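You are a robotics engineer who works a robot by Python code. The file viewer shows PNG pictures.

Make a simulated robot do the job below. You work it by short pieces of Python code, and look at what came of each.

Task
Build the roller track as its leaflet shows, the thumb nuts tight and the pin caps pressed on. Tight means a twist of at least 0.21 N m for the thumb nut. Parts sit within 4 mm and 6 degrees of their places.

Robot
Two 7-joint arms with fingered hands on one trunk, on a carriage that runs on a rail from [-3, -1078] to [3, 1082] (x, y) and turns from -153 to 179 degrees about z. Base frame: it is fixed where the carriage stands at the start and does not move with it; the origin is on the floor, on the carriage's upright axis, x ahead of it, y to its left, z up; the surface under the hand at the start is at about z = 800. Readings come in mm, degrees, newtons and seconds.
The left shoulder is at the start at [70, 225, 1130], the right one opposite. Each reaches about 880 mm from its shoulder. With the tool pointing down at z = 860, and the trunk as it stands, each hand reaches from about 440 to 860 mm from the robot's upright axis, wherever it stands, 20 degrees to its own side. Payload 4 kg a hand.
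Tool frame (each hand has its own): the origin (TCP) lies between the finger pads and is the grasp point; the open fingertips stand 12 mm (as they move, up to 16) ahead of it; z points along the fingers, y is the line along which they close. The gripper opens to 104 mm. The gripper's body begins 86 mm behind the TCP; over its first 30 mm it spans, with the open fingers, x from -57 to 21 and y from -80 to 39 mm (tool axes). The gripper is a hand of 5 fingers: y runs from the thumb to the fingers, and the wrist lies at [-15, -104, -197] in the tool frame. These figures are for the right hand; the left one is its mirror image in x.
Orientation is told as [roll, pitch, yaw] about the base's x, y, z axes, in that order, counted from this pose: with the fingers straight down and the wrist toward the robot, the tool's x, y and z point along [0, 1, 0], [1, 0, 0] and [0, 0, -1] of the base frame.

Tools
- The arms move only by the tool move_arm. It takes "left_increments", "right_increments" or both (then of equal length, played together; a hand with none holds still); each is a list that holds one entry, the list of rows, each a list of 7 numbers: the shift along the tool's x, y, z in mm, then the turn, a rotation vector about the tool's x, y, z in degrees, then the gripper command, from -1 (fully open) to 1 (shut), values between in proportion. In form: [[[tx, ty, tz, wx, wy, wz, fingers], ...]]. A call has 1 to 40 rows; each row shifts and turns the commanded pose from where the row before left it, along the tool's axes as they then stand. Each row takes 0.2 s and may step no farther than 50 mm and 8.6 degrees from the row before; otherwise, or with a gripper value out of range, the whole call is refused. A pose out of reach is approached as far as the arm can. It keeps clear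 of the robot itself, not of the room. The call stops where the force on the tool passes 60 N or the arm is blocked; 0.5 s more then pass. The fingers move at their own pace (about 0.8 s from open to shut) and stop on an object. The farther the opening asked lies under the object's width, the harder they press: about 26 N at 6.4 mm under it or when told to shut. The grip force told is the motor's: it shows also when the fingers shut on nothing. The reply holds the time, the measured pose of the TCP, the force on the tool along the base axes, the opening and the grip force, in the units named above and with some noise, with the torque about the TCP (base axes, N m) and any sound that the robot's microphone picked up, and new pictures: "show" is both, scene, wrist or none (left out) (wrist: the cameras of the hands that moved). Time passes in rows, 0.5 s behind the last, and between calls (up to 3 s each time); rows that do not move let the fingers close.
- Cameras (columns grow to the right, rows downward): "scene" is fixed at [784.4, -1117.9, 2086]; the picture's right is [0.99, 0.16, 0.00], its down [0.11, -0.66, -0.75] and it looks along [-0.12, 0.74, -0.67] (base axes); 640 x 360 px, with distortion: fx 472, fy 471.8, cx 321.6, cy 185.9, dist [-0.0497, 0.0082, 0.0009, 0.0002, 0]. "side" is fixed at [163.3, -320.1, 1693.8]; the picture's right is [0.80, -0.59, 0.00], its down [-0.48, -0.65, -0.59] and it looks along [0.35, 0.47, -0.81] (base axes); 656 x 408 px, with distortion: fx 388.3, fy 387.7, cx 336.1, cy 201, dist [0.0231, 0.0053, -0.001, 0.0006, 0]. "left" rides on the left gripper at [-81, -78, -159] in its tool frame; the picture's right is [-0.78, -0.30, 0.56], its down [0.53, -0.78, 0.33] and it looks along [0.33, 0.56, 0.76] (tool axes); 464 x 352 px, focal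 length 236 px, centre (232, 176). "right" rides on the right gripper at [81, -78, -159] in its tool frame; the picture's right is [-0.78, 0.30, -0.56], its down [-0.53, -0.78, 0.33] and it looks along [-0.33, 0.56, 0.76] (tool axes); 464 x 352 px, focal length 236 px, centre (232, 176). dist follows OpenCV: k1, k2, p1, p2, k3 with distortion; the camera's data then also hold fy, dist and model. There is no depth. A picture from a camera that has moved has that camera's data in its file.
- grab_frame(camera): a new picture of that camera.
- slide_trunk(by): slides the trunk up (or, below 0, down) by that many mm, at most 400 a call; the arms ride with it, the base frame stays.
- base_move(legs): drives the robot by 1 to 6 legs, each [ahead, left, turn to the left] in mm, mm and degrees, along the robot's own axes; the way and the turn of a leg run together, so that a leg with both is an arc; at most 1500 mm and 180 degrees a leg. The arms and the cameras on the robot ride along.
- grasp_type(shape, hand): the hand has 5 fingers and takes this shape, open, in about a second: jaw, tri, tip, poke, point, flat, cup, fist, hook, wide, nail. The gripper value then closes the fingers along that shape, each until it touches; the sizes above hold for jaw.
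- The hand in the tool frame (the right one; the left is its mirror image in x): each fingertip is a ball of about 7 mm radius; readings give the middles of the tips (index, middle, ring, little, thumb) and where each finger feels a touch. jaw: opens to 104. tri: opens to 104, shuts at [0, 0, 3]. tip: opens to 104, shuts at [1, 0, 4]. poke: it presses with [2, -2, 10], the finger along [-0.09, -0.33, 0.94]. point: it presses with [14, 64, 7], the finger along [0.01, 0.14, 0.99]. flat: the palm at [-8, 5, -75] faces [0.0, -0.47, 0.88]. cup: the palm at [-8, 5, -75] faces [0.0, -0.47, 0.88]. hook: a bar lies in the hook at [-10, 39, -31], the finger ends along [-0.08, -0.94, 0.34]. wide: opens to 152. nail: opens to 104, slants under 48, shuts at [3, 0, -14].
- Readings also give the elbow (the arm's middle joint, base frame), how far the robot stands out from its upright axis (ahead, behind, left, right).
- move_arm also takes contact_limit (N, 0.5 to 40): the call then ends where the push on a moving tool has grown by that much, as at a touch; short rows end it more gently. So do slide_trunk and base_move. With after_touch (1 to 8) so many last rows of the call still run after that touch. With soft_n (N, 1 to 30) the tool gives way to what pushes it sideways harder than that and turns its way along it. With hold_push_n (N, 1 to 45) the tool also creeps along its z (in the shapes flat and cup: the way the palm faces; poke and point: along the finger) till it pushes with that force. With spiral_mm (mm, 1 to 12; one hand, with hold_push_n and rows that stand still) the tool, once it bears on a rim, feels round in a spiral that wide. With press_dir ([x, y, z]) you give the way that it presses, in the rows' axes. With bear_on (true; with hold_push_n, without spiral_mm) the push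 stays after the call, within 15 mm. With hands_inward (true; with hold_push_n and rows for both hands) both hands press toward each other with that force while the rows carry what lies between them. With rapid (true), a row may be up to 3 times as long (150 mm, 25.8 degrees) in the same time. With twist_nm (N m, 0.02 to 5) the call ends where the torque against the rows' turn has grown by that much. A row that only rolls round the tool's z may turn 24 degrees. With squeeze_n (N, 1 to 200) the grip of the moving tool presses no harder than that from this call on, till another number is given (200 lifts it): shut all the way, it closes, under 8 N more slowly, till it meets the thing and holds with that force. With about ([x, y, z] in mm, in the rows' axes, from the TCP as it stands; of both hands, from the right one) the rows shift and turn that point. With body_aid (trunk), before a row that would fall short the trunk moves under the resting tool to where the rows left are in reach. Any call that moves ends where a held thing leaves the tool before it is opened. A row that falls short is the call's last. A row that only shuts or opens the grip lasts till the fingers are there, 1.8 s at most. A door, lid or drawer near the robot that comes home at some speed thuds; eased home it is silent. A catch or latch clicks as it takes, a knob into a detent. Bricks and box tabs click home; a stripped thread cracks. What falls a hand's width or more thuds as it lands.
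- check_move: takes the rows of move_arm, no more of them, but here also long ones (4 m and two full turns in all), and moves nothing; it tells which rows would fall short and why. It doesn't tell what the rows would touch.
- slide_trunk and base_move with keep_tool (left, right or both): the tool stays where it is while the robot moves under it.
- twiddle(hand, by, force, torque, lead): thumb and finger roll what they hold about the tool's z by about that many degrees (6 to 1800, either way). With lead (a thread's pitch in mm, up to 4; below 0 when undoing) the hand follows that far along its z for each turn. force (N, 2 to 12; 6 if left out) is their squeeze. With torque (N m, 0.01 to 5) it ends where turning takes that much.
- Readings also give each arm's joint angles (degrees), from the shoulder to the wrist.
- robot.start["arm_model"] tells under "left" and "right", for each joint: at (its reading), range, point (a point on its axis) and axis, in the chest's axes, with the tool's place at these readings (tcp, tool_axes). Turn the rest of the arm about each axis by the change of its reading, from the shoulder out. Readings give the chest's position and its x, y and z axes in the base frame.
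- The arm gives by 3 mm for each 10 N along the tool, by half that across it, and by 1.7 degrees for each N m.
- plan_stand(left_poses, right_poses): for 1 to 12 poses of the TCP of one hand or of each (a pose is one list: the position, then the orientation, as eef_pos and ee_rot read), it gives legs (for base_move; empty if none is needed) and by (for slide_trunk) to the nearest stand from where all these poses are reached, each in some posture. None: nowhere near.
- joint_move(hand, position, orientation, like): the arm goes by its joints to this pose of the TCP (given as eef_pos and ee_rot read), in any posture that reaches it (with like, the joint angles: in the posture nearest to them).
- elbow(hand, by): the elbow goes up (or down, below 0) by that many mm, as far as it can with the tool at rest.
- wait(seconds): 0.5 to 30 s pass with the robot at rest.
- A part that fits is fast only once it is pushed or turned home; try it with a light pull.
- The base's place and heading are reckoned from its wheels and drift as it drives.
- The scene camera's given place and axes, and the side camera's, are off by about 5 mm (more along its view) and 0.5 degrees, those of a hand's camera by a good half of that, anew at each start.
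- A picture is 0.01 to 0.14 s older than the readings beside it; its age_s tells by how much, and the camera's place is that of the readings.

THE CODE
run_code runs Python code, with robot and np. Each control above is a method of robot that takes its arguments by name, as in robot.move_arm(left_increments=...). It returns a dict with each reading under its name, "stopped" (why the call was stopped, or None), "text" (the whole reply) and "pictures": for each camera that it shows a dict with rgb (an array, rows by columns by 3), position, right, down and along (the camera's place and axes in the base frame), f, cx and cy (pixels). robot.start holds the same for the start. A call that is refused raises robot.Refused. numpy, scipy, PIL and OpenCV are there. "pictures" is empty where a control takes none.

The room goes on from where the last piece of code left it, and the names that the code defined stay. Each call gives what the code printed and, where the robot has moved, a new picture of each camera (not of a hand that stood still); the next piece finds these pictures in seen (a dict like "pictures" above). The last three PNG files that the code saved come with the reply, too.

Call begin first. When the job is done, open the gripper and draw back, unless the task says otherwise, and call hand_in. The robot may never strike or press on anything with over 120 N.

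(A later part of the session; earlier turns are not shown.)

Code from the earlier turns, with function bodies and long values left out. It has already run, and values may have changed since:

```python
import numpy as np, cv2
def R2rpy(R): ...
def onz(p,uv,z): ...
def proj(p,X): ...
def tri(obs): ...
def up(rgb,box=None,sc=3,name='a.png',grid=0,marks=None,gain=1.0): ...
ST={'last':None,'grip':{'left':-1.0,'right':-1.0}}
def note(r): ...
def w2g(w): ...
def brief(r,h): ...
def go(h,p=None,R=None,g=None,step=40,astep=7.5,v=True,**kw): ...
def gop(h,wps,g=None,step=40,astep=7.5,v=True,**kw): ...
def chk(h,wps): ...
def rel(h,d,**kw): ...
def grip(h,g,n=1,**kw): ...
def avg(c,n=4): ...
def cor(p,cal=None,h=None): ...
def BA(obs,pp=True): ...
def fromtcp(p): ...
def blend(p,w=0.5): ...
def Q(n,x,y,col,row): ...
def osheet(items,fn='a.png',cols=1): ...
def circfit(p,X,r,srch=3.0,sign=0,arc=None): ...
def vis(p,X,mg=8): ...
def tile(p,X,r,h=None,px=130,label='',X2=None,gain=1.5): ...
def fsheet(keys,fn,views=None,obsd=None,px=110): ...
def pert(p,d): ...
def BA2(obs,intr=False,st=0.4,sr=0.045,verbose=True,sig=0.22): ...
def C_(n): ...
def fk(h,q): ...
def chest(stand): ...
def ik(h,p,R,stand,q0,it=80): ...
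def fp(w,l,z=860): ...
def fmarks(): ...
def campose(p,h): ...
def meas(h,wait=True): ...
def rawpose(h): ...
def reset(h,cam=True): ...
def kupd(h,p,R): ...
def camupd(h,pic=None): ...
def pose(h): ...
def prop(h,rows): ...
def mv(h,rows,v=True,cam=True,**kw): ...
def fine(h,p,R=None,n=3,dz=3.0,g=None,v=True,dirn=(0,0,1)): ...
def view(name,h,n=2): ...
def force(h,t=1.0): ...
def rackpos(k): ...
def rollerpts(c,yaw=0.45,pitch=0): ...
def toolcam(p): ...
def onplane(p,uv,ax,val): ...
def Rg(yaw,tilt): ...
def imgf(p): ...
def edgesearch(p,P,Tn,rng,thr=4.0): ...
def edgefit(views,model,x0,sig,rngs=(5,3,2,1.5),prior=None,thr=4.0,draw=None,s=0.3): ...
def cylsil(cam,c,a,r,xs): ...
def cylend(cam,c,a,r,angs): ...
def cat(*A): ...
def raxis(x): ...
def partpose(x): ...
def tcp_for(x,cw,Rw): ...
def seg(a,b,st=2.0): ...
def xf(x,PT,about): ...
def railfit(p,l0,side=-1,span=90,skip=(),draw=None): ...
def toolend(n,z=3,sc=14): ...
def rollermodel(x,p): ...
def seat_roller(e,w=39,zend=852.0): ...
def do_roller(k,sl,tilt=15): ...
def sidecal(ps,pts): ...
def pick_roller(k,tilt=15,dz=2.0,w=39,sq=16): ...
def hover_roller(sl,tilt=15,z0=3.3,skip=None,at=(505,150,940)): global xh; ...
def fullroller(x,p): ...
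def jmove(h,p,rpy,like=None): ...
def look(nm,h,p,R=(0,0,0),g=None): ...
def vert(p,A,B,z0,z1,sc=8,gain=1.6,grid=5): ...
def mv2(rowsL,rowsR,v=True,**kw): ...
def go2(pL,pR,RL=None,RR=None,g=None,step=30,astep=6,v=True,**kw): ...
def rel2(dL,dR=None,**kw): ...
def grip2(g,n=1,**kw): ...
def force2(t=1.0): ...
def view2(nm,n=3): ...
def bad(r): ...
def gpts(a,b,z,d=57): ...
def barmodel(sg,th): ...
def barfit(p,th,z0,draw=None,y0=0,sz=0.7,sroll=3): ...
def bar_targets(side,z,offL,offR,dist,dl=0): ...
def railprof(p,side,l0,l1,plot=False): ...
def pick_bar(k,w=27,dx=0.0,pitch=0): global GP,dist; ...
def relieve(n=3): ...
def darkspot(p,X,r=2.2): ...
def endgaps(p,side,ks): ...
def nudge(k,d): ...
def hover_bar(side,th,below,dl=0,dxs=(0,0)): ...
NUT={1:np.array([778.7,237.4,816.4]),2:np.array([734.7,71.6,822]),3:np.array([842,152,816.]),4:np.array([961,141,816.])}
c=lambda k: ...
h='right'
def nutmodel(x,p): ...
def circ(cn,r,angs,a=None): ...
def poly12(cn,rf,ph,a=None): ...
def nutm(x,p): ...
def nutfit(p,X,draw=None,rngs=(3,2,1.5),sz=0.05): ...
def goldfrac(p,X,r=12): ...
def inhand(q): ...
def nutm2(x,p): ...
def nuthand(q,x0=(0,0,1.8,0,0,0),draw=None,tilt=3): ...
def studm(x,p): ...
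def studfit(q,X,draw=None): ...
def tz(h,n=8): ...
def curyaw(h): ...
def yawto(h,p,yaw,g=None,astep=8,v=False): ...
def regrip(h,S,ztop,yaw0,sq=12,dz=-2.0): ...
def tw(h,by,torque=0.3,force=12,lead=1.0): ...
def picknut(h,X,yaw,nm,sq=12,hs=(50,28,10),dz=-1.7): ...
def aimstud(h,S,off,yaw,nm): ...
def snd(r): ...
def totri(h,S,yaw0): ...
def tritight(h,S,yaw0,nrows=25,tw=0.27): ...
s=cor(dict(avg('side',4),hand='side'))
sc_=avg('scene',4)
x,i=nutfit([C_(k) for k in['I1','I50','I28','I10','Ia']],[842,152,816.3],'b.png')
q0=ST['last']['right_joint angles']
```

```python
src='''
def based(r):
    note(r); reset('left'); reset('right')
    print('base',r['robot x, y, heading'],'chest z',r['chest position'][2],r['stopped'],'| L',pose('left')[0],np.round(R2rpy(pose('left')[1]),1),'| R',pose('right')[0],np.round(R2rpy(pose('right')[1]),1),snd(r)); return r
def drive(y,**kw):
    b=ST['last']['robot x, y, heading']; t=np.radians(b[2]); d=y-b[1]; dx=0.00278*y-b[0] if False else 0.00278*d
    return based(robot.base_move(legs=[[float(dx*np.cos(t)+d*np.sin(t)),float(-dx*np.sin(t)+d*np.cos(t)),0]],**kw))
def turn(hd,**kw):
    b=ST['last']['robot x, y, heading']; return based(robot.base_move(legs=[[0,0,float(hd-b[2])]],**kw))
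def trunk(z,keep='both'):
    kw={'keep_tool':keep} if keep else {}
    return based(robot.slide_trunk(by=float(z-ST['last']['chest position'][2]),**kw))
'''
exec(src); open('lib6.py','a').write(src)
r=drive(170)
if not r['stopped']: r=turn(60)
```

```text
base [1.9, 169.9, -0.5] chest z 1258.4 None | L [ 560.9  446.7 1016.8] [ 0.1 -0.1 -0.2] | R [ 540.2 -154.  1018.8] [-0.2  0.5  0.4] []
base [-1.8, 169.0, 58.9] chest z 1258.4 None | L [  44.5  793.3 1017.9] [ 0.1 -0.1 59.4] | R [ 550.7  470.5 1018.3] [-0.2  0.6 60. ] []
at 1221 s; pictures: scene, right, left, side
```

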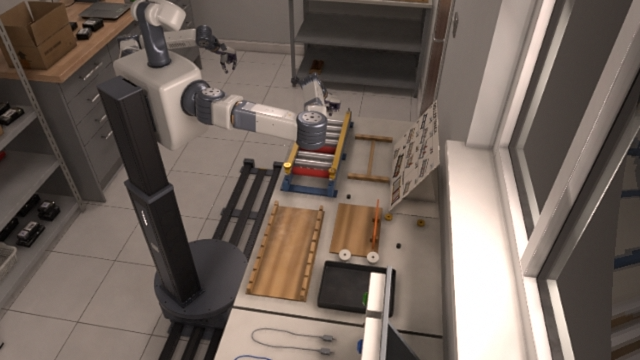

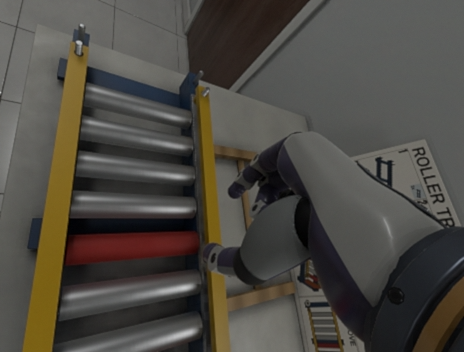

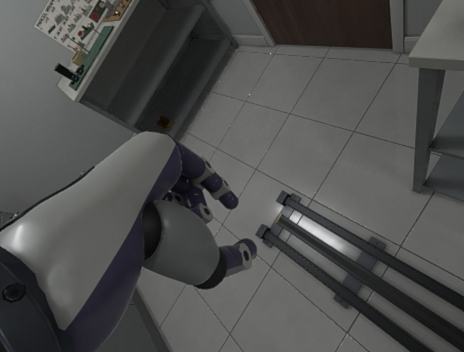

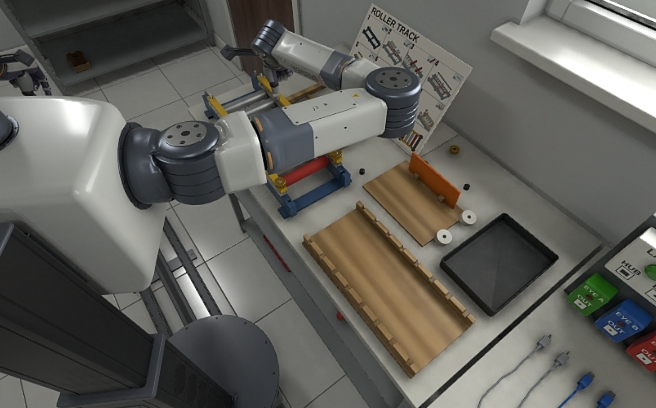

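```python
chk(h,[((720,260,1020),(0,0,30)),((800,110,1000),(0,0,10))])
r=gop(h,[((720,260,1020),(0,0,30)),((800,110,1000),(0,0,10))],step=25,astep=5)
r=trunk(1100); print(r['right_elbow'],r['right_joint angles'])
q=view('J1',h,3)
r=go(h,(890,90,960),(0,0,10),step=20); q2=view('J2',h,3)
print(nutfit(q,NUT[4]),nutfit(q2,NUT[4],rngs=(6,3,2,1.5)),nutfit(q2,NUT[3],rngs=(6,3,2,1.5)))
osheet([up(a,None,2,None,gain=1.4,marks=proj(a,[NUT[3],NUT[4],[838.2,184.5,806.7],[607.3,274.8,908]])) for a in(q,q2)],'a.png',cols=2)
```

```text
every row is in reach
right fingertips at the last pose, as now bent (base frame): [[828.0, 115.0, 997.0], [797.0, 101.0, 1048.0], [797.0, 84.0, 1056.0], [798.0, 73.0, 1063.0], [770.0, 105.0, 998.0]]
t=1224.7 right pos=[800.2, 109.2, 1002.1] rot=[0.2, -0.3, 9.9] F=[-0.3, -0.4, 0.1] T=[0.0, -0.02, 0.02] w=43.1 gf=0.0 stop=None est [ 799.6  109.4 1000.8] 
base [-1.8, 169.0, 58.9] chest z 1101.4 None | L [  44.6  793.9 1017.9] [-0.  -0.1 59.4] | R [ 800.   110.4 1002.3] [ 0.1 -0.4 10. ] []
[465.8, -130.8, 1117.4] [82.7, 108.1, -68.9, 93.7, 71.8, -73.2, 35.9]
t=1229.8 right pos=[889.9, 89.1, 958.4] rot=[0.1, 0.0, 10.1] F=[0.9, 0.1, 0.1] T=[0.0, 0.01, 0.03] w=43.1 gf=0.1 stop=None est [889.4  89.1 958.4] 
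(array([962.8, 140.3, 816.3,  -1.5,  14.4]), {'n': 63, 'inl': 49, 'med': 0.13, 'sd': [0.32, 0.32, 0.05, 5.66, 0.19]}) (array([961.8, 139.6, 816.3,  11.1,  14.3]), {'n': 63, 'inl': 56, 'med': 0.16, 'sd': [0.28, 0.28, 0.05, 5.26, 0.18]}) (array([841.5, 150.1, 816.3,  -2.1,  14.3]), {'n': 63, 'inl': 58, 'med': 0.16, 'sd': [0.16, 0.18, 0.05, 3.49, 0.12]})
at 1230 s; pictures: scene, right, side, a.png
```

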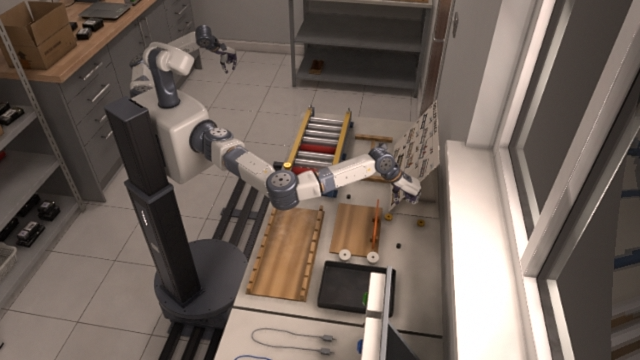

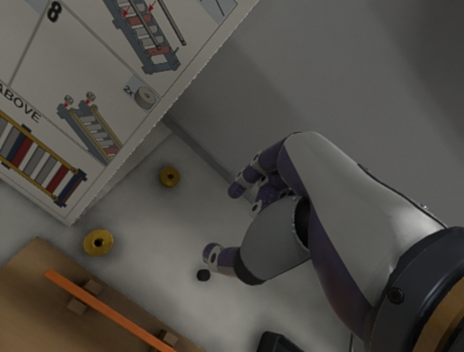

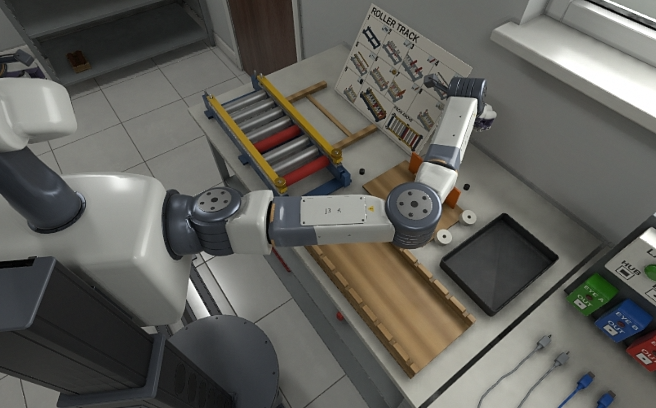

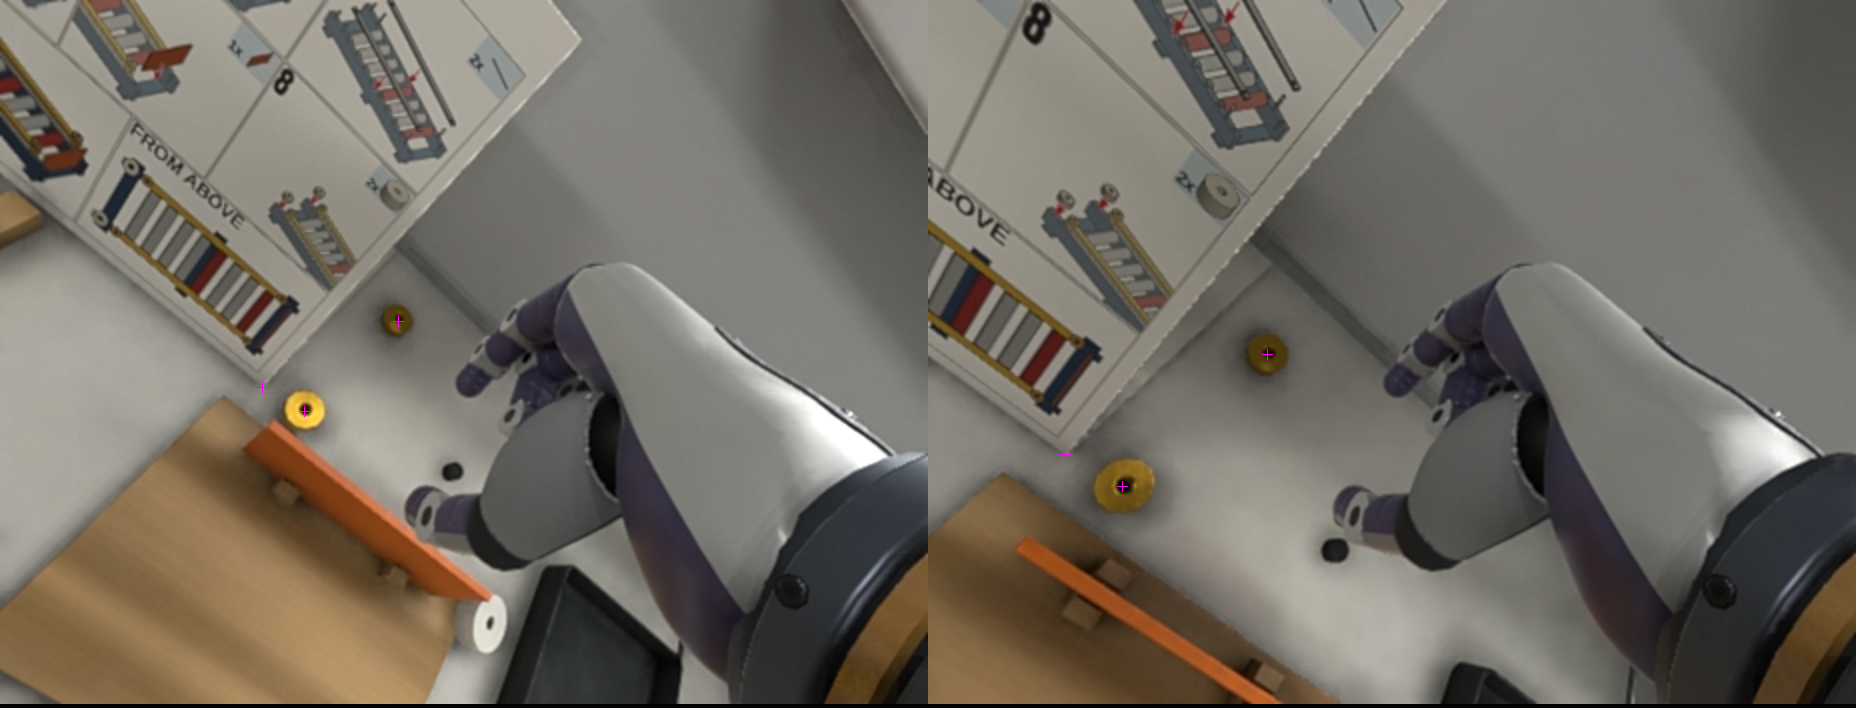

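```python
X=np.array([961.8,139.6,816.3])
chk(h,[((950,120,900),(0,0,12)),((X[0],X[1],870),(0,0,12)),((X[0],X[1],812),(0,0,12))])
r=go(h,(950,120,900),(0,0,12),step=15,contact_limit=4)
r=go(h,(X[0],X[1],866),(0,0,12),step=8,contact_limit=4)
q=view('J3',h,4); print(nutfit(q,X,'b.png'),ST['last']['right_joint angles'],ST['last']['right_elbow'])
s=avg('side',3); sc_=avg('scene',3)
osheet([up(s,(380,40,540,200),5,None),up(sc_,(350,140,460,250),7.3,None)],'a.png',cols=2)
```

```text
every row is in reach
right fingertips at the last pose, as now bent (base frame): [[990.0, 145.0, 807.0], [960.0, 129.0, 859.0], [960.0, 113.0, 867.0], [961.0, 102.0, 874.0], [932.0, 132.0, 809.0]]
t=1234.5 right pos=[949.4, 118.6, 898.8] rot=[-0.5, 0.2, 11.7] F=[-1.2, -0.2, -0.1] T=[0.0, -0.03, 0.01] w=43.1 gf=0.0 stop=None est [949.6 119.8 899.1] 
t=1236.6 right pos=[962.7, 140.0, 866.5] rot=[0.1, 0.0, 12.2] F=[0.6, 0.6, 0.2] T=[0.01, -0.01, -0.01] w=43.1 gf=0.0 stop=None est [962.1 139.8 866.1] 
(array([960.9, 140. , 816.3,  10.5,  14.3]), {'n': 52, 'inl': 44, 'med': 0.2, 'sd': [0.2, 0.24, 0.05, 3.91, 0.17]}) [73.2, 78.2, -74.2, 38.6, 83.2, -50.4, 8.9] [555.6, 19.7, 1081.4]
at 1237 s; pictures: scene, right, side, b.png, a.png
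```

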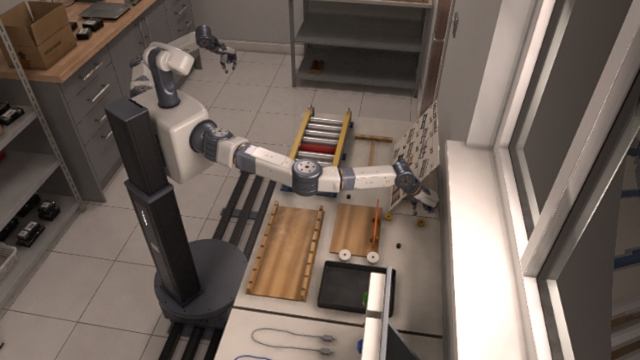

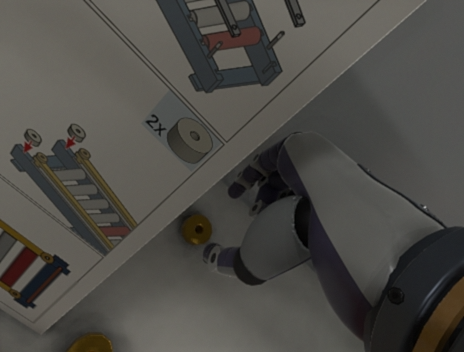

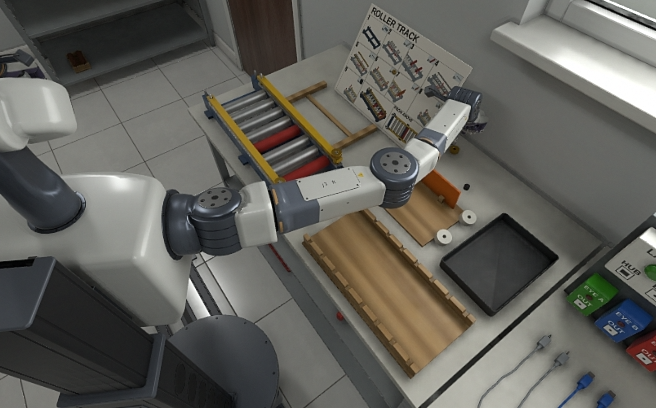

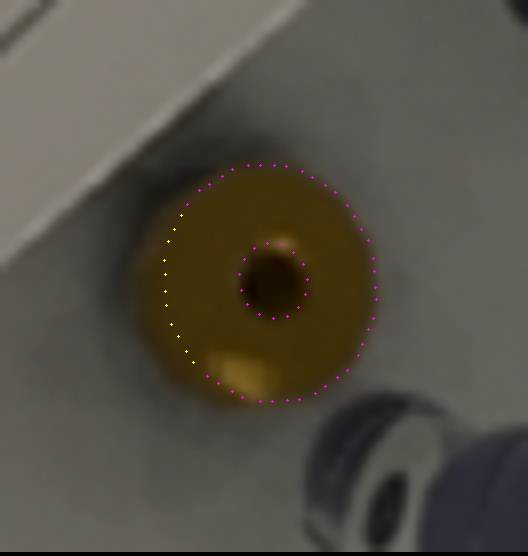

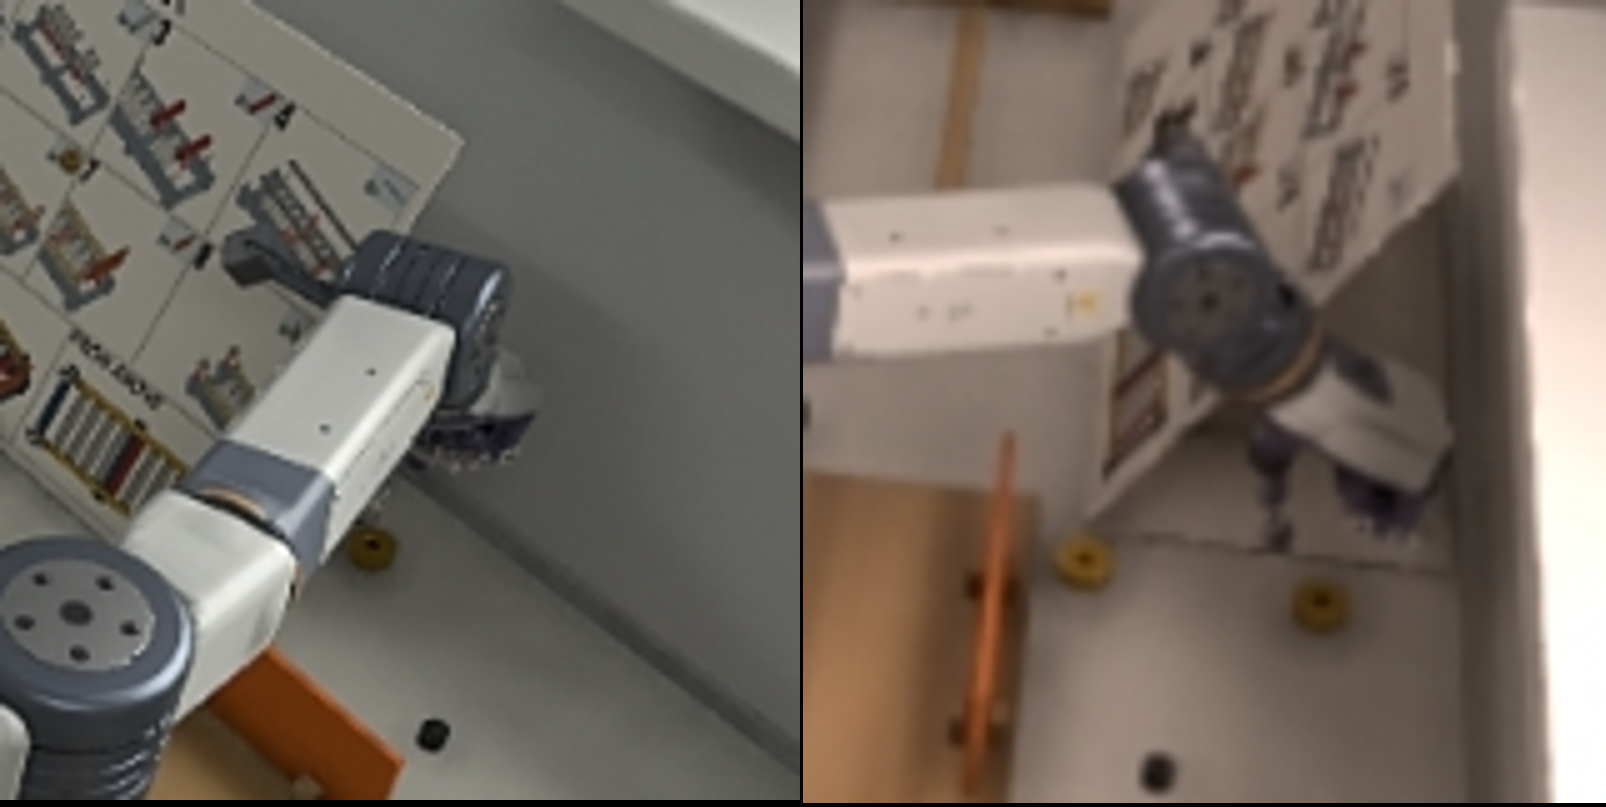

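```python
X=np.array([961.2,139.9,816.3])
r=go(h,(X[0],X[1],846),(0,0,11),step=6,contact_limit=3,v=False); q=view('J4',h,4); x,i=nutfit(q,X); print(x,i,goldfrac(q,X),r['stopped'])
if not bad(r):
    r=go(h,(X[0],X[1],830),(0,0,11),step=4,contact_limit=3,v=False); q1=view('J5',h,4); x,i=nutfit(q1,X); print(x,i,goldfrac(q1,X),r['stopped'])
if not bad(r):
    r=go(h,(X[0],X[1],814.6),(0,0,11),step=3,contact_limit=3); q2=view('J6',h,4); print(nuthand(q2),goldfrac(q2,X))
osheet([up(a,(160,150,300,290),4.3,None,gain=2,marks=proj(a,X)) for a in(q,q1,q2)],'a.png',cols=3)
```

```text
[961.8 140.5 816.3  11.9  14.2] {'n': 52, 'inl': 42, 'med': 0.14, 'sd': [0.17, 0.23, 0.05, 3.52, 0.15]} 1.0 None
[961.9 140.4 816.3  12.4  14.1] {'n': 52, 'inl': 43, 'med': 0.13, 'sd': [0.17, 0.19, 0.05, 3.21, 0.13]} 1.0 None
t=1242.6 right pos=[962.4, 140.1, 816.0] rot=[0.1, -0.3, 10.7] F=[0.5, 0.2, -0.4] T=[-0.02, -0.01, -0.02] w=43.1 gf=0.1 stop=None est [961.2 139.9 814.7] 
(array([ 0.1, -0. ,  1.8,  0.2,  1.7, -1.2]), {'n': 51, 'inl': 39, 'med': 0.12, 'sd': [0.18, 0.24, 0.1, 3.14, 1.31, 1.72]}) 1.0
at 1243 s; pictures: scene, right, side, a.png
```

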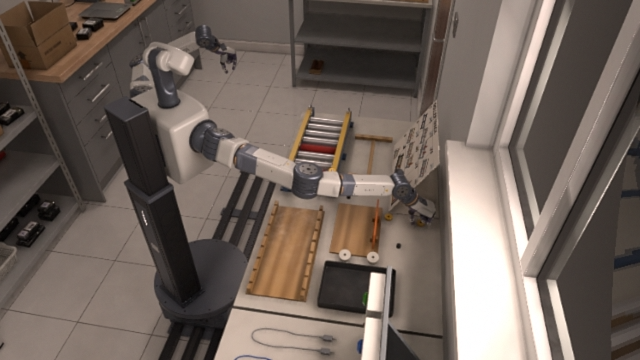

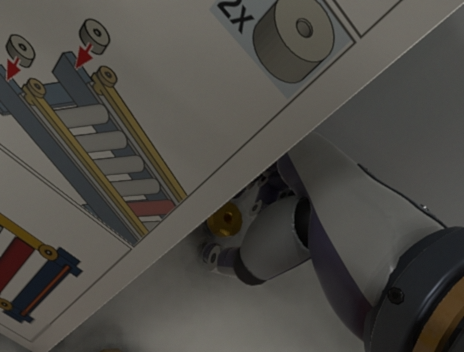

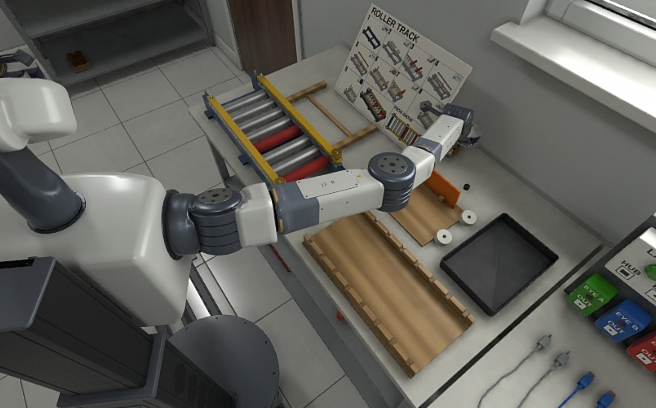

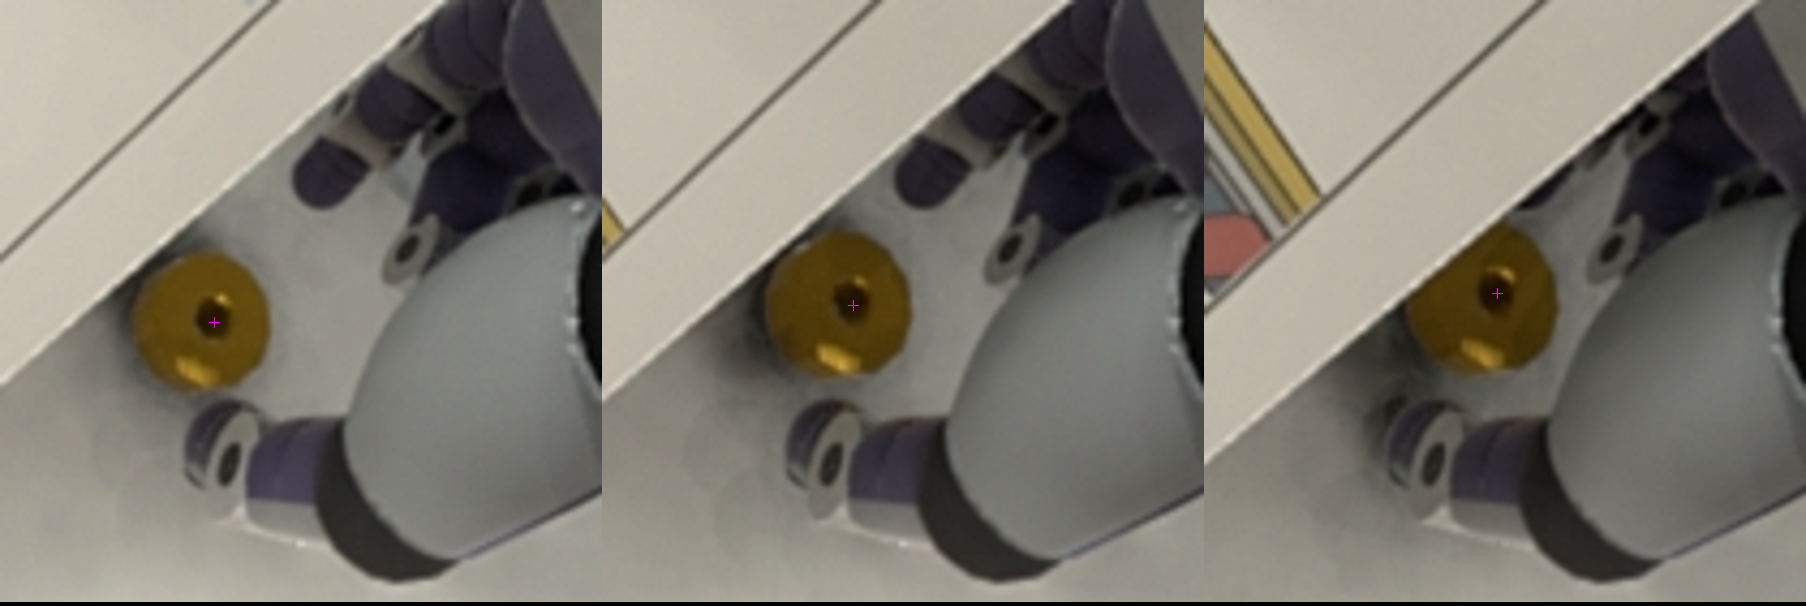

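```python
r=grip(h,w2g(34),1,v=False); r=grip(h,1,1,squeeze_n=12)
if r['right_width']>15:
    r=rel(h,(0,0,24),step=8,v=False)
    r=go(h,(945,115,900),(0,0,11),step=15,v=False)
    r=go(h,(880,90,960),(0,0,10),step=20,v=False)
    r=go(h,(780,120,1010),(0,0,15),step=20)
    q=view('J7',h,3); print(nuthand(q,draw='b.png'),q['tips'][[0,4]])
```

```text
t=1245.2 right pos=[961.0, 140.8, 816.7] rot=[0.1, -0.3, 10.7] F=[0.3, 0.1, -0.1] T=[0.03, 0.0, 0.0] w=26.8 gf=9.1 stop=None est [961.  140.1 814.9] left_mean force: [0.09, -0.09, -0.03] | right_mean force: [0.08, 0.02, 0.2] | right_touch: [[-1.0, 14.9, 4.0], -, -, -, [-2.0, -14.6, 3.6]]
t=1251.0 right pos=[780.0, 120.0, 1008.6] rot=[-0.1, -0.3, 14.8] F=[0.0, 0.6, -1.3] T=[0.01, -0.01, 0.0] w=26.9 gf=5.2 stop=None est [ 779.6  119.9 1009.2] right_touch: [[-1.1, 14.5, 4.0], -, -, -, [-1.3, -15.5, 3.6]]
(array([-0.4, -1.1,  1.8,  1.6,  1.4, -1.4]), {'n': 51, 'inl': 48, 'med': 0.12, 'sd': [0.16, 0.15, 0.1, 3.19, 1.43, 1.26]}) [[  1.   20.7   3.7]
 [  0.1 -19.3   3.9]]
at 1252 s; pictures: scene, right, side, b.png
```

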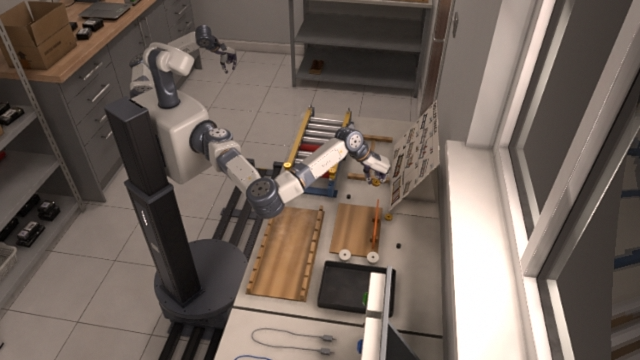

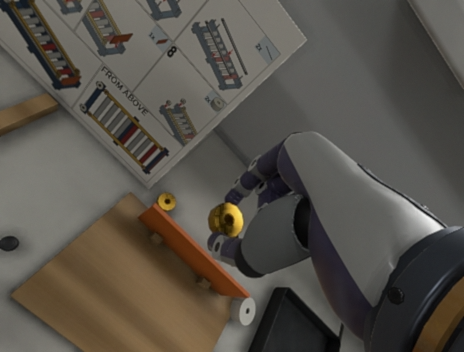

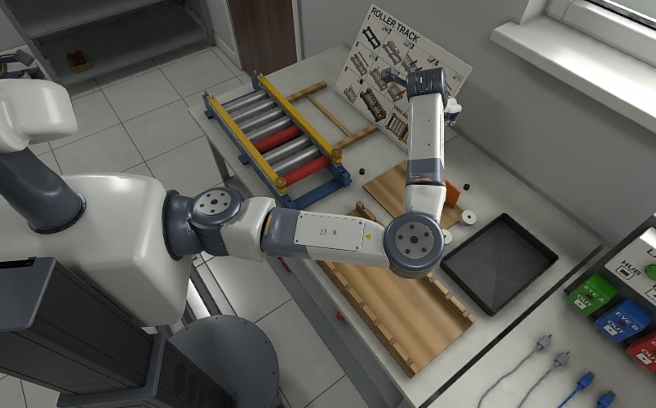

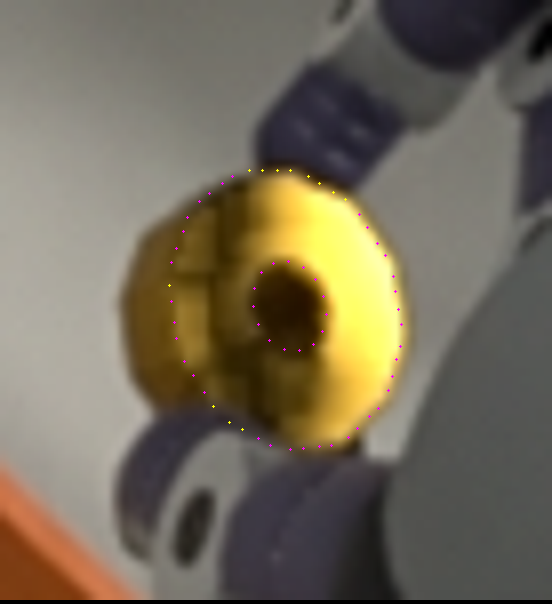

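```python
q0=[82,71,-88,115,57,-61,52]
for st in [(800,0,1230),(880,0,1250),(930,0,1260)]:
    print(st)
    for p in [(616.7,705.7,906),(436.6,709.5,906),(436.6,709.5,960)]:
        print('  ',p,[ (yw,np.round(ik('right',p,(0,0,yw),st,q0)[1:3],0).tolist()) for yw in(35,0,-35,-65)])
r=gop(h,[((700,260,1020),(0,0,32)),((560,440,1020),(0,0,58))],step=25,astep=5)
r=trunk(1240)
r=turn(0)
print(ST['last']['right_grasp_force'],ST['last']['right_width'])
```

```text
(800, 0, 1230)
   (616.7, 705.7, 906) [(35, [0.0, 53.0]), (0, [0.0, 41.0]), (-35, [0.0, 24.0]), (-65, [0.0, 16.0])]
   (436.6, 709.5, 906) [(35, [0.0, 15.0]), (0, [0.0, 14.0]), (-35, [0.0, 11.0]), (-65, [0.0, 8.0])]
   (436.6, 709.5, 960) [(35, [0.0, 12.0]), (0, [0.0, 10.0]), (-35, [0.0, 15.0]), (-65, [0.0, 8.0])]
(880, 0, 1250)
   (616.7, 705.7, 906) [(35, [0.0, 53.0]), (0, [0.0, 47.0]), (-35, [0.0, 27.0]), (-65, [0.0, 17.0])]
   (436.6, 709.5, 906) [(35, [0.0, 16.0]), (0, [0.0, 12.0]), (-35, [0.0, 11.0]), (-65, [0.0, 7.0])]
   (436.6, 709.5, 960) [(35, [0.0, 12.0]), (0, [0.0, 7.0]), (-35, [0.0, 12.0]), (-65, [0.0, 11.0])]
(930, 0, 1260)
   (616.7, 705.7, 906) [(35, [0.0, 55.0]), (0, [0.0, 47.0]), (-35, [0.0, 30.0]), (-65, [0.0, 18.0])]
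   (436.6, 709.5, 906) [(35, [0.0, 18.0]), (0, [0.0, 12.0]), (-35, [0.0, 15.0]), (-65, [0.0, 6.0])]
   (436.6, 709.5, 960) [(35, [0.0, 14.0]), (0, [0.0, 7.0]), (-35, [0.0, 10.0]), (-65, [0.0, 8.0])]
t=1255.4 right pos=[558.7, 440.1, 1022.1] rot=[0.2, 0.2, 58.3] F=[-0.3, 1.2, -0.2] T=[0.01, -0.05, -0.03] w=23.8 gf=5.8 stop=None est [ 558.7  440.3 1021.7] right_touch: [[-1.3, 16.1, 4.2], -, -, -, [-2.2, -14.1, 3.1]]
base [-1.8, 169.0, 58.9] chest z 1240.7 None | L [  44.6  792.9 1015.8] [ 0.  -0.2 59.5] | R [ 559.9  439.6 1021. ] [ 0.2  0.2 58.3] []
base [-1.8, 167.8, -0.9] chest z 1240.7 None | L [ 562.3  444.3 1016.8] [-0.  -0.1 -0.4] | R [ 515.1 -177.5 1021.2] [ 0.2  0.1 -1.6] []
5.5 22.9
at 1261 s; pictures: scene, right, left, side
```

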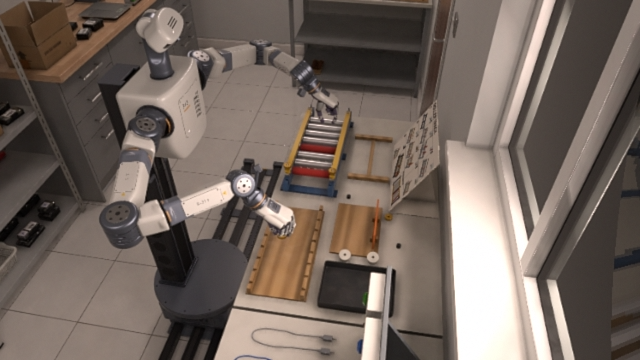

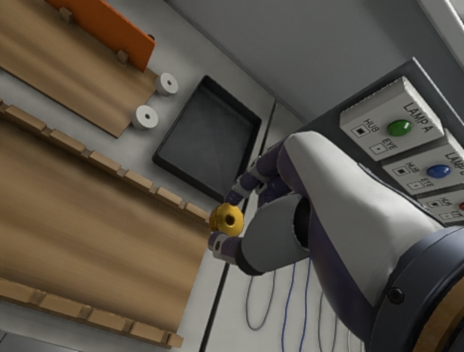

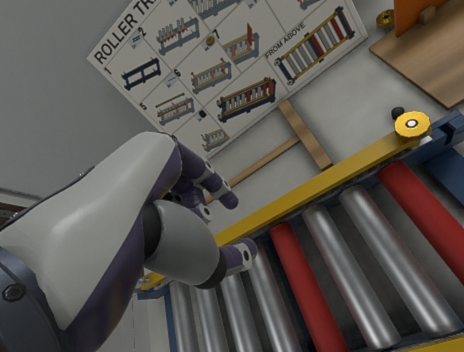

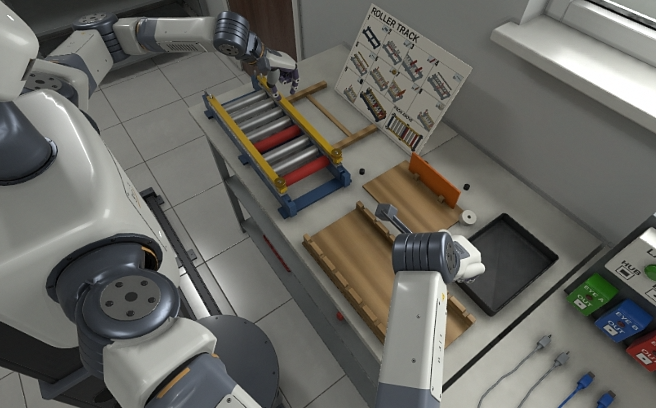

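```python
q=view('J8',h,2); xh,i=nuthand(q,(-0.4,-1.5,1.8,0,0,0),draw='b.png'); print(xh,i,q['tips'][[0,4]],ST['last'].get('right_touch'))
if np.linalg.norm(xh[:2])<4:
    r=drive(900); r=trunk(1270)
    q=view('J9',h,2); xh,i=nuthand(q,(-0.4,-1.5,1.8,0,0,0),draw='b.png'); print(xh,i,q['tips'][[0,4]],ST['last'].get('right_touch'),ST['last']['right_grasp_force'])
```

```text
[-0.4 -2.1  1.8 -0.7  1.6 -0.1] {'n': 49, 'inl': 42, 'med': 0.23, 'sd': [0.18, 0.17, 0.1, 3.73, 1.63, 1.44]} [[  0.   19.8   4.1]
 [ -0.4 -18.7   3.1]] [[-0.1, 15.2, 4.1], None, None, None, [-2.1, -14.2, 3.3]]
base [2.0, 899.8, -1.1] chest z 1241.0 None | L [ 564.6 1177.  1017. ] [-0.  -0.1 -0.4] | R [ 517.6  553.9 1021.7] [ 0.1  0.1 -1.7] []
base [2.1, 899.4, -1.1] chest z 1268.0 None | L [ 564.  1174.3 1016.7] [ 0.  -0.  -0.4] | R [ 517.6  552.8 1021.1] [ 0.2  0.1 -1.6] []
[-0.5 -2.1  1.8  1.8  0.9 -1.5] {'n': 49, 'inl': 42, 'med': 0.14, 'sd': [0.18, 0.14, 0.1, 3.32, 1.58, 1.16]} [[  0.   19.8   4.1]
 [  0.1 -18.6   3. ]] [[-0.9, 15.2, 3.8], None, None, None, [-2.8, -13.8, 3.6]] 5.4
at 1267 s; pictures: scene, right, left, side, b.png
```

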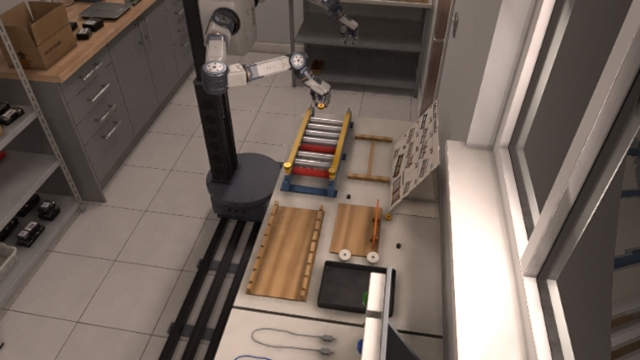

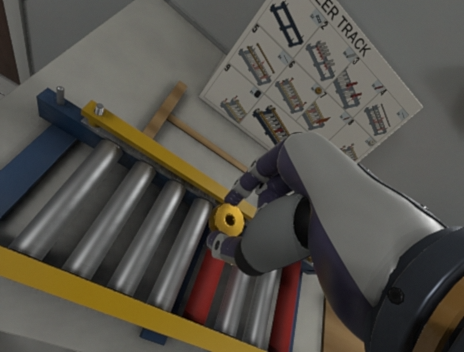

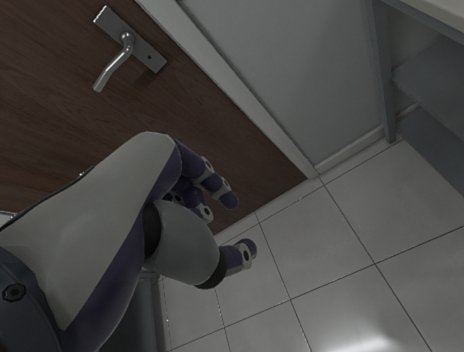

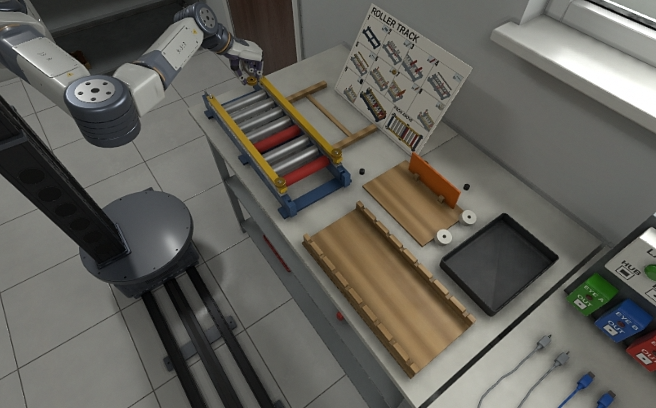

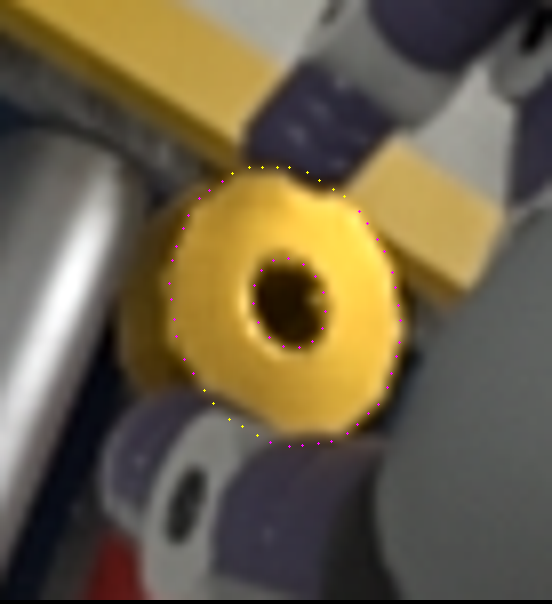

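```python
S=np.array([436.6,709.5,908])
chk(h,[((490,690,970),(0,0,0)),((S[0],S[1],960),(0,0,0)),((S[0],S[1],905),(0,0,0)),((S[0],S[1],905),(0,0,-60)),((S[0],S[1],905),(0,0,30))])
r=go(h,(490,690,970),(0,0,0),step=25); q=view('J10',h,3); print(edgefit([q],studm,S,[3,3,0.05],rngs=(3,2,1.2,1.0),draw='a.png'))
E,o=aimstud(h,S,(0,-2.3),0,'J'); print(E,o,nuthand(C_('J951'),(0,-2,1.8,0,0,0))[0],ST['last']['right_joint angles'],ST['last'].get('right_touch'))
```

```text
every row is in reach
right fingertips at the last pose, as now bent (base frame): [[453.0, 719.0, 902.0], [438.0, 700.0, 964.0], [444.0, 685.0, 971.0], [450.0, 675.0, 976.0], [420.0, 700.0, 903.0]]
t=1269.0 right pos=[488.1, 690.5, 970.4] rot=[0.1, 0.0, 0.0] F=[-0.9, 0.9, -0.5] T=[0.0, 0.0, 0.03] w=23.4 gf=5.2 stop=None est [489.  690.3 969.9] right_touch: [[-0.8, 15.3, 4.7], -, -, -, [-2.4, -14.3, 2.6]]
(array([437. , 709.3, 908. ]), {'n': 24, 'inl': 21, 'med': 0.09, 'sd': [0.19, 0.22, 0.05]})
958 [437.  708.9 908. ] 0.17 16
954 [436.9 709.2 908. ] 0.29 19
951 [436.9 708.6 908. ] 0.31 20
[436.9 708.9 908. ] [ 0.  -2.3  0. ] [-0.5 -2.3  1.8  2.  -0.3 -2.6] [54.0, 57.7, -77.5, 134.7, 27.8, -80.5, 76.9] [[-1.4, 14.7, 4.5], None, None, None, [-2.3, -13.7, 3.7]]
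at 1273 s; pictures: scene, right, side, a.png, b.png
```

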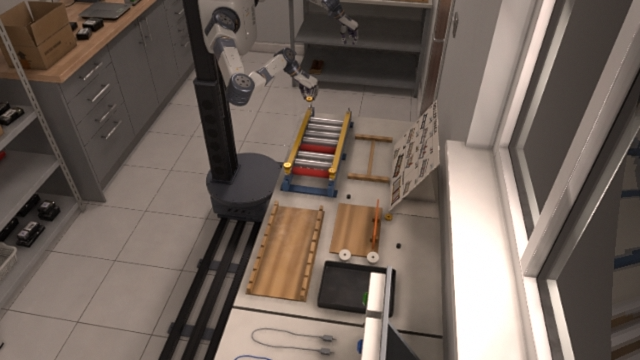

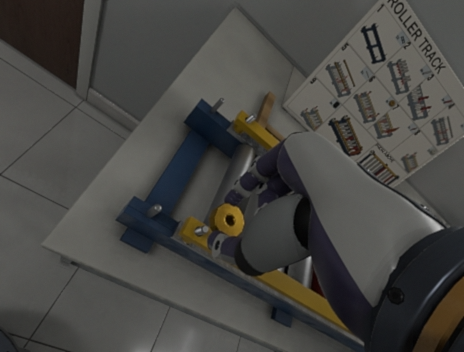

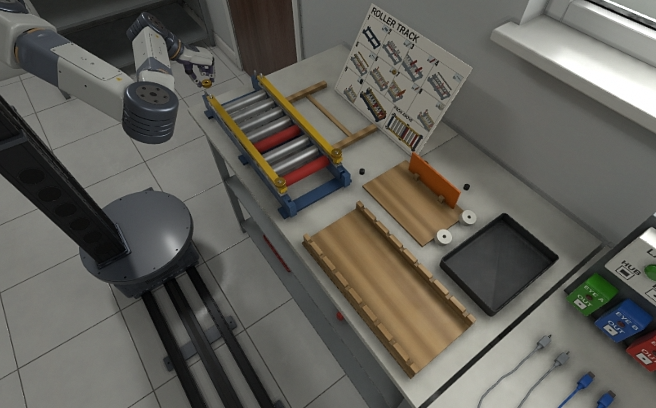

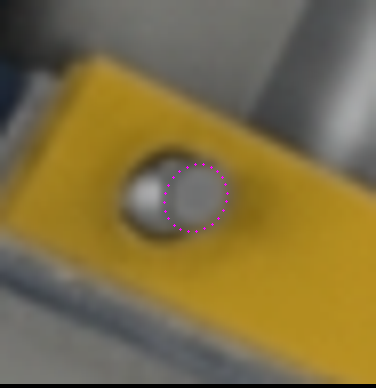

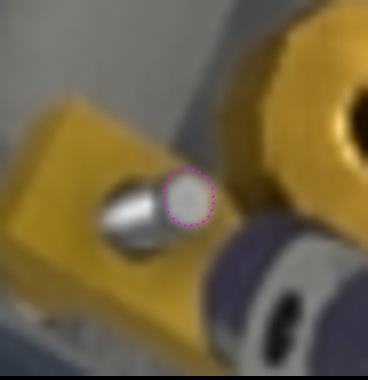

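```python
T=E-np.array([-0.1,-2.4,0])
fine(h,(T[0],T[1],927),(0,0,0),n=3,dz=5)
r=go(h,(T[0],T[1],906),(0,0,0),step=1.0,contact_limit=2.5,v=False)
print(r['stopped'],pose(h)[0],force(h),ST['last']['right_ft_torque'],ST['last']['right_fingertips'],ST['last'].get('right_touch'))
q=view('J11',h,3); print(pose(h)[0],nuthand(q,(0,-2,1.8,0,0,0)))
up(q,(160,150,300,290),6,'a.png',gain=1.6)
```

```text
fine right est [437.  711.4 927.2] [-0.03, 0.02, -0.12] F [-0.2, -1.5, -1.5] w 23.4
stopped in row 9 (right hand): the force on the tool changed by as much as was asked; the commanded pose now lies on the row's line, as far along as the tool got [437.6 712.5 921.6] [0.4 1.  1.1] [0.03, -0.03, 0.04] [[0.4, 16.7, 3.9], [-8.6, -2.5, -57.6], [-24.9, -4.5, -64.8], [-36.9, -5.4, -70.1], [0.7, -17.8, 1.5]] [[-1.5, 12.8, 3.7], None, None, None, [-1.4, -11.6, 3.1]]
[437.6 712.5 921.6] (array([ 1.1, -0.5,  1.8,  1.9,  1.2, -1.4]), {'n': 34, 'inl': 21, 'med': 0.46, 'sd': [0.3, 0.26, 0.1, 4.12, 2.17, 1.79]})
at 1280 s; pictures: scene, right, side, a.png
```

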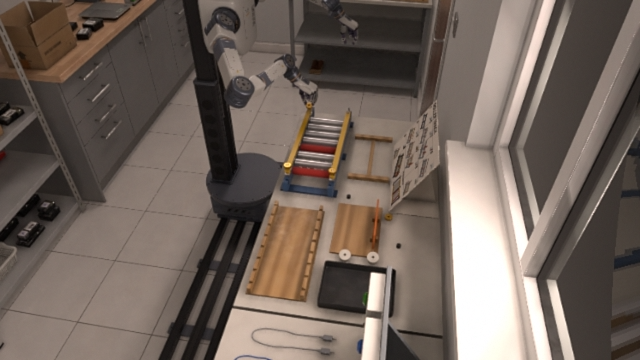

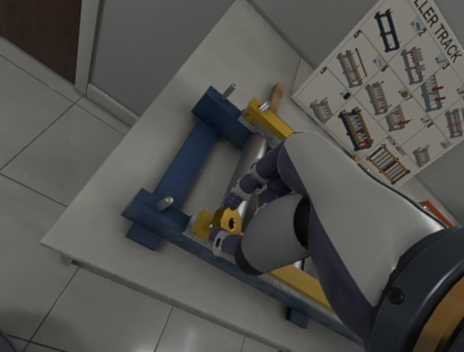

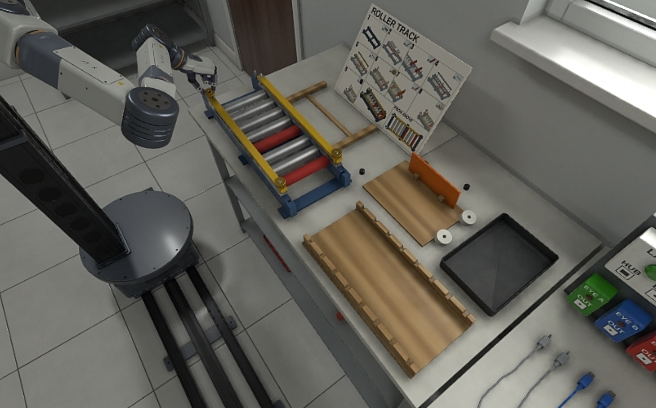

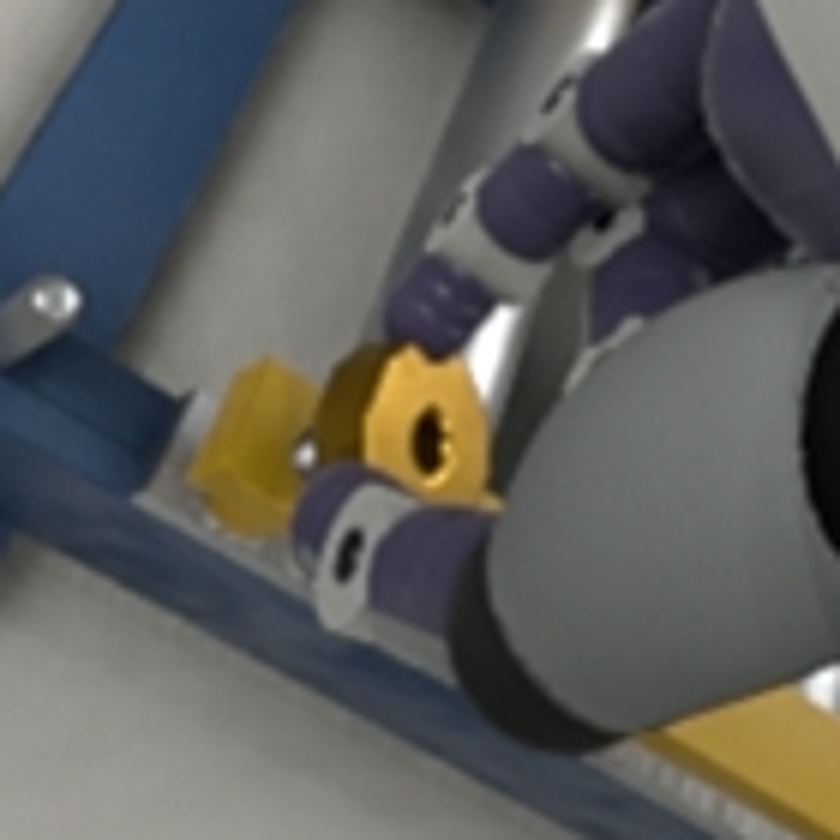

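```python
q=view('J12',h,5); print(brief(ST['last'],h),ST['last'].get('right_touch'),q['tips'][[0,4]],pose(h)[0])
def nutm3(x,p):
    a=np.array([np.tan(np.radians(x[4])),np.tan(np.radians(x[5])),1]);a/=np.linalg.norm(a)
    return cat(poly12(x[:3],14.25,x[3],a),circ(x[:3],4.6,np.arange(0,360,24),a),cylend(p['position'],x[:3]-9.8*a,a,14.5,np.arange(-75,76,10)))
d=inhand(q); m=np.ones((352,464),np.uint8)
cv2.fillPoly(m,[np.array([[205,232],[222,226],[240,234],[250,230],[250,270],[205,270]])],0); cv2.circle(m,(232,201),10,0,-1); d['mask']=m
res=[]
for ty in(-15,-25,-35):
    for ph in(0,15):
        x,i=edgefit([d],nutm3,[-1,-5,0,ph,0,ty],[3,3,2,10,10,15],rngs=(4,2.5,1.5,1.2),thr=3); res.append((i['med'],x,i)); print(x,i['med'],i['inl'],i['n'])
xb=min(res,key=lambda a:a[0])[1]; x,i=edgefit([d],nutm3,xb,[3,3,2,10,10,15],rngs=(1.2,),thr=3,draw='b.png'); print(x,i)
up(q,(185,180,265,260),11,'a.png',gain=1.5,marks=proj(q,[[436.9,708.9,908],[436.9,708.9,892]]))
```

```text
t=1280.2 right pos=[437.0, 712.5, 921.7] rot=[-0.1, 0.0, -0.3] F=[0.7, 0.3, 0.8] T=[0.0, -0.01, 0.02] w=20.9 gf=5.2 stop=None [[-1.2, 13.3, 4.0], None, None, None, [-1.1, -12.9, 2.4]] [[  0.4  16.7   3.9]
 [  0.7 -17.8   1.5]] [437.6 712.5 921.6]
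[ -1.3  -6.5  -1.2  -0.9   2.  -21.7] 0.23 36 46
[ -1.3  -6.5  -1.2  17.3   1.9 -21.6] 0.31 37 46
[ -1.3  -6.5  -1.2  -0.9   1.7 -21.9] 0.24 37 47
[ -1.3  -6.5  -1.2  16.8   1.8 -21.6] 0.31 37 46
[ -1.3  -6.5  -1.1  -0.9   1.7 -22. ] 0.24 37 47
[ -1.3  -6.5  -1.2  15.7   2.3 -21.4] 0.25 36 45
[ -0.7  -7.1  -2.4  -1.3   1.8 -21.5] {'n': 46, 'inl': 37, 'med': 0.19, 'sd': [0.87, 0.83, 1.64, 5.14, 1.93, 1.03]}
at 1280 s; pictures: scene, side, b.png, a.png
```

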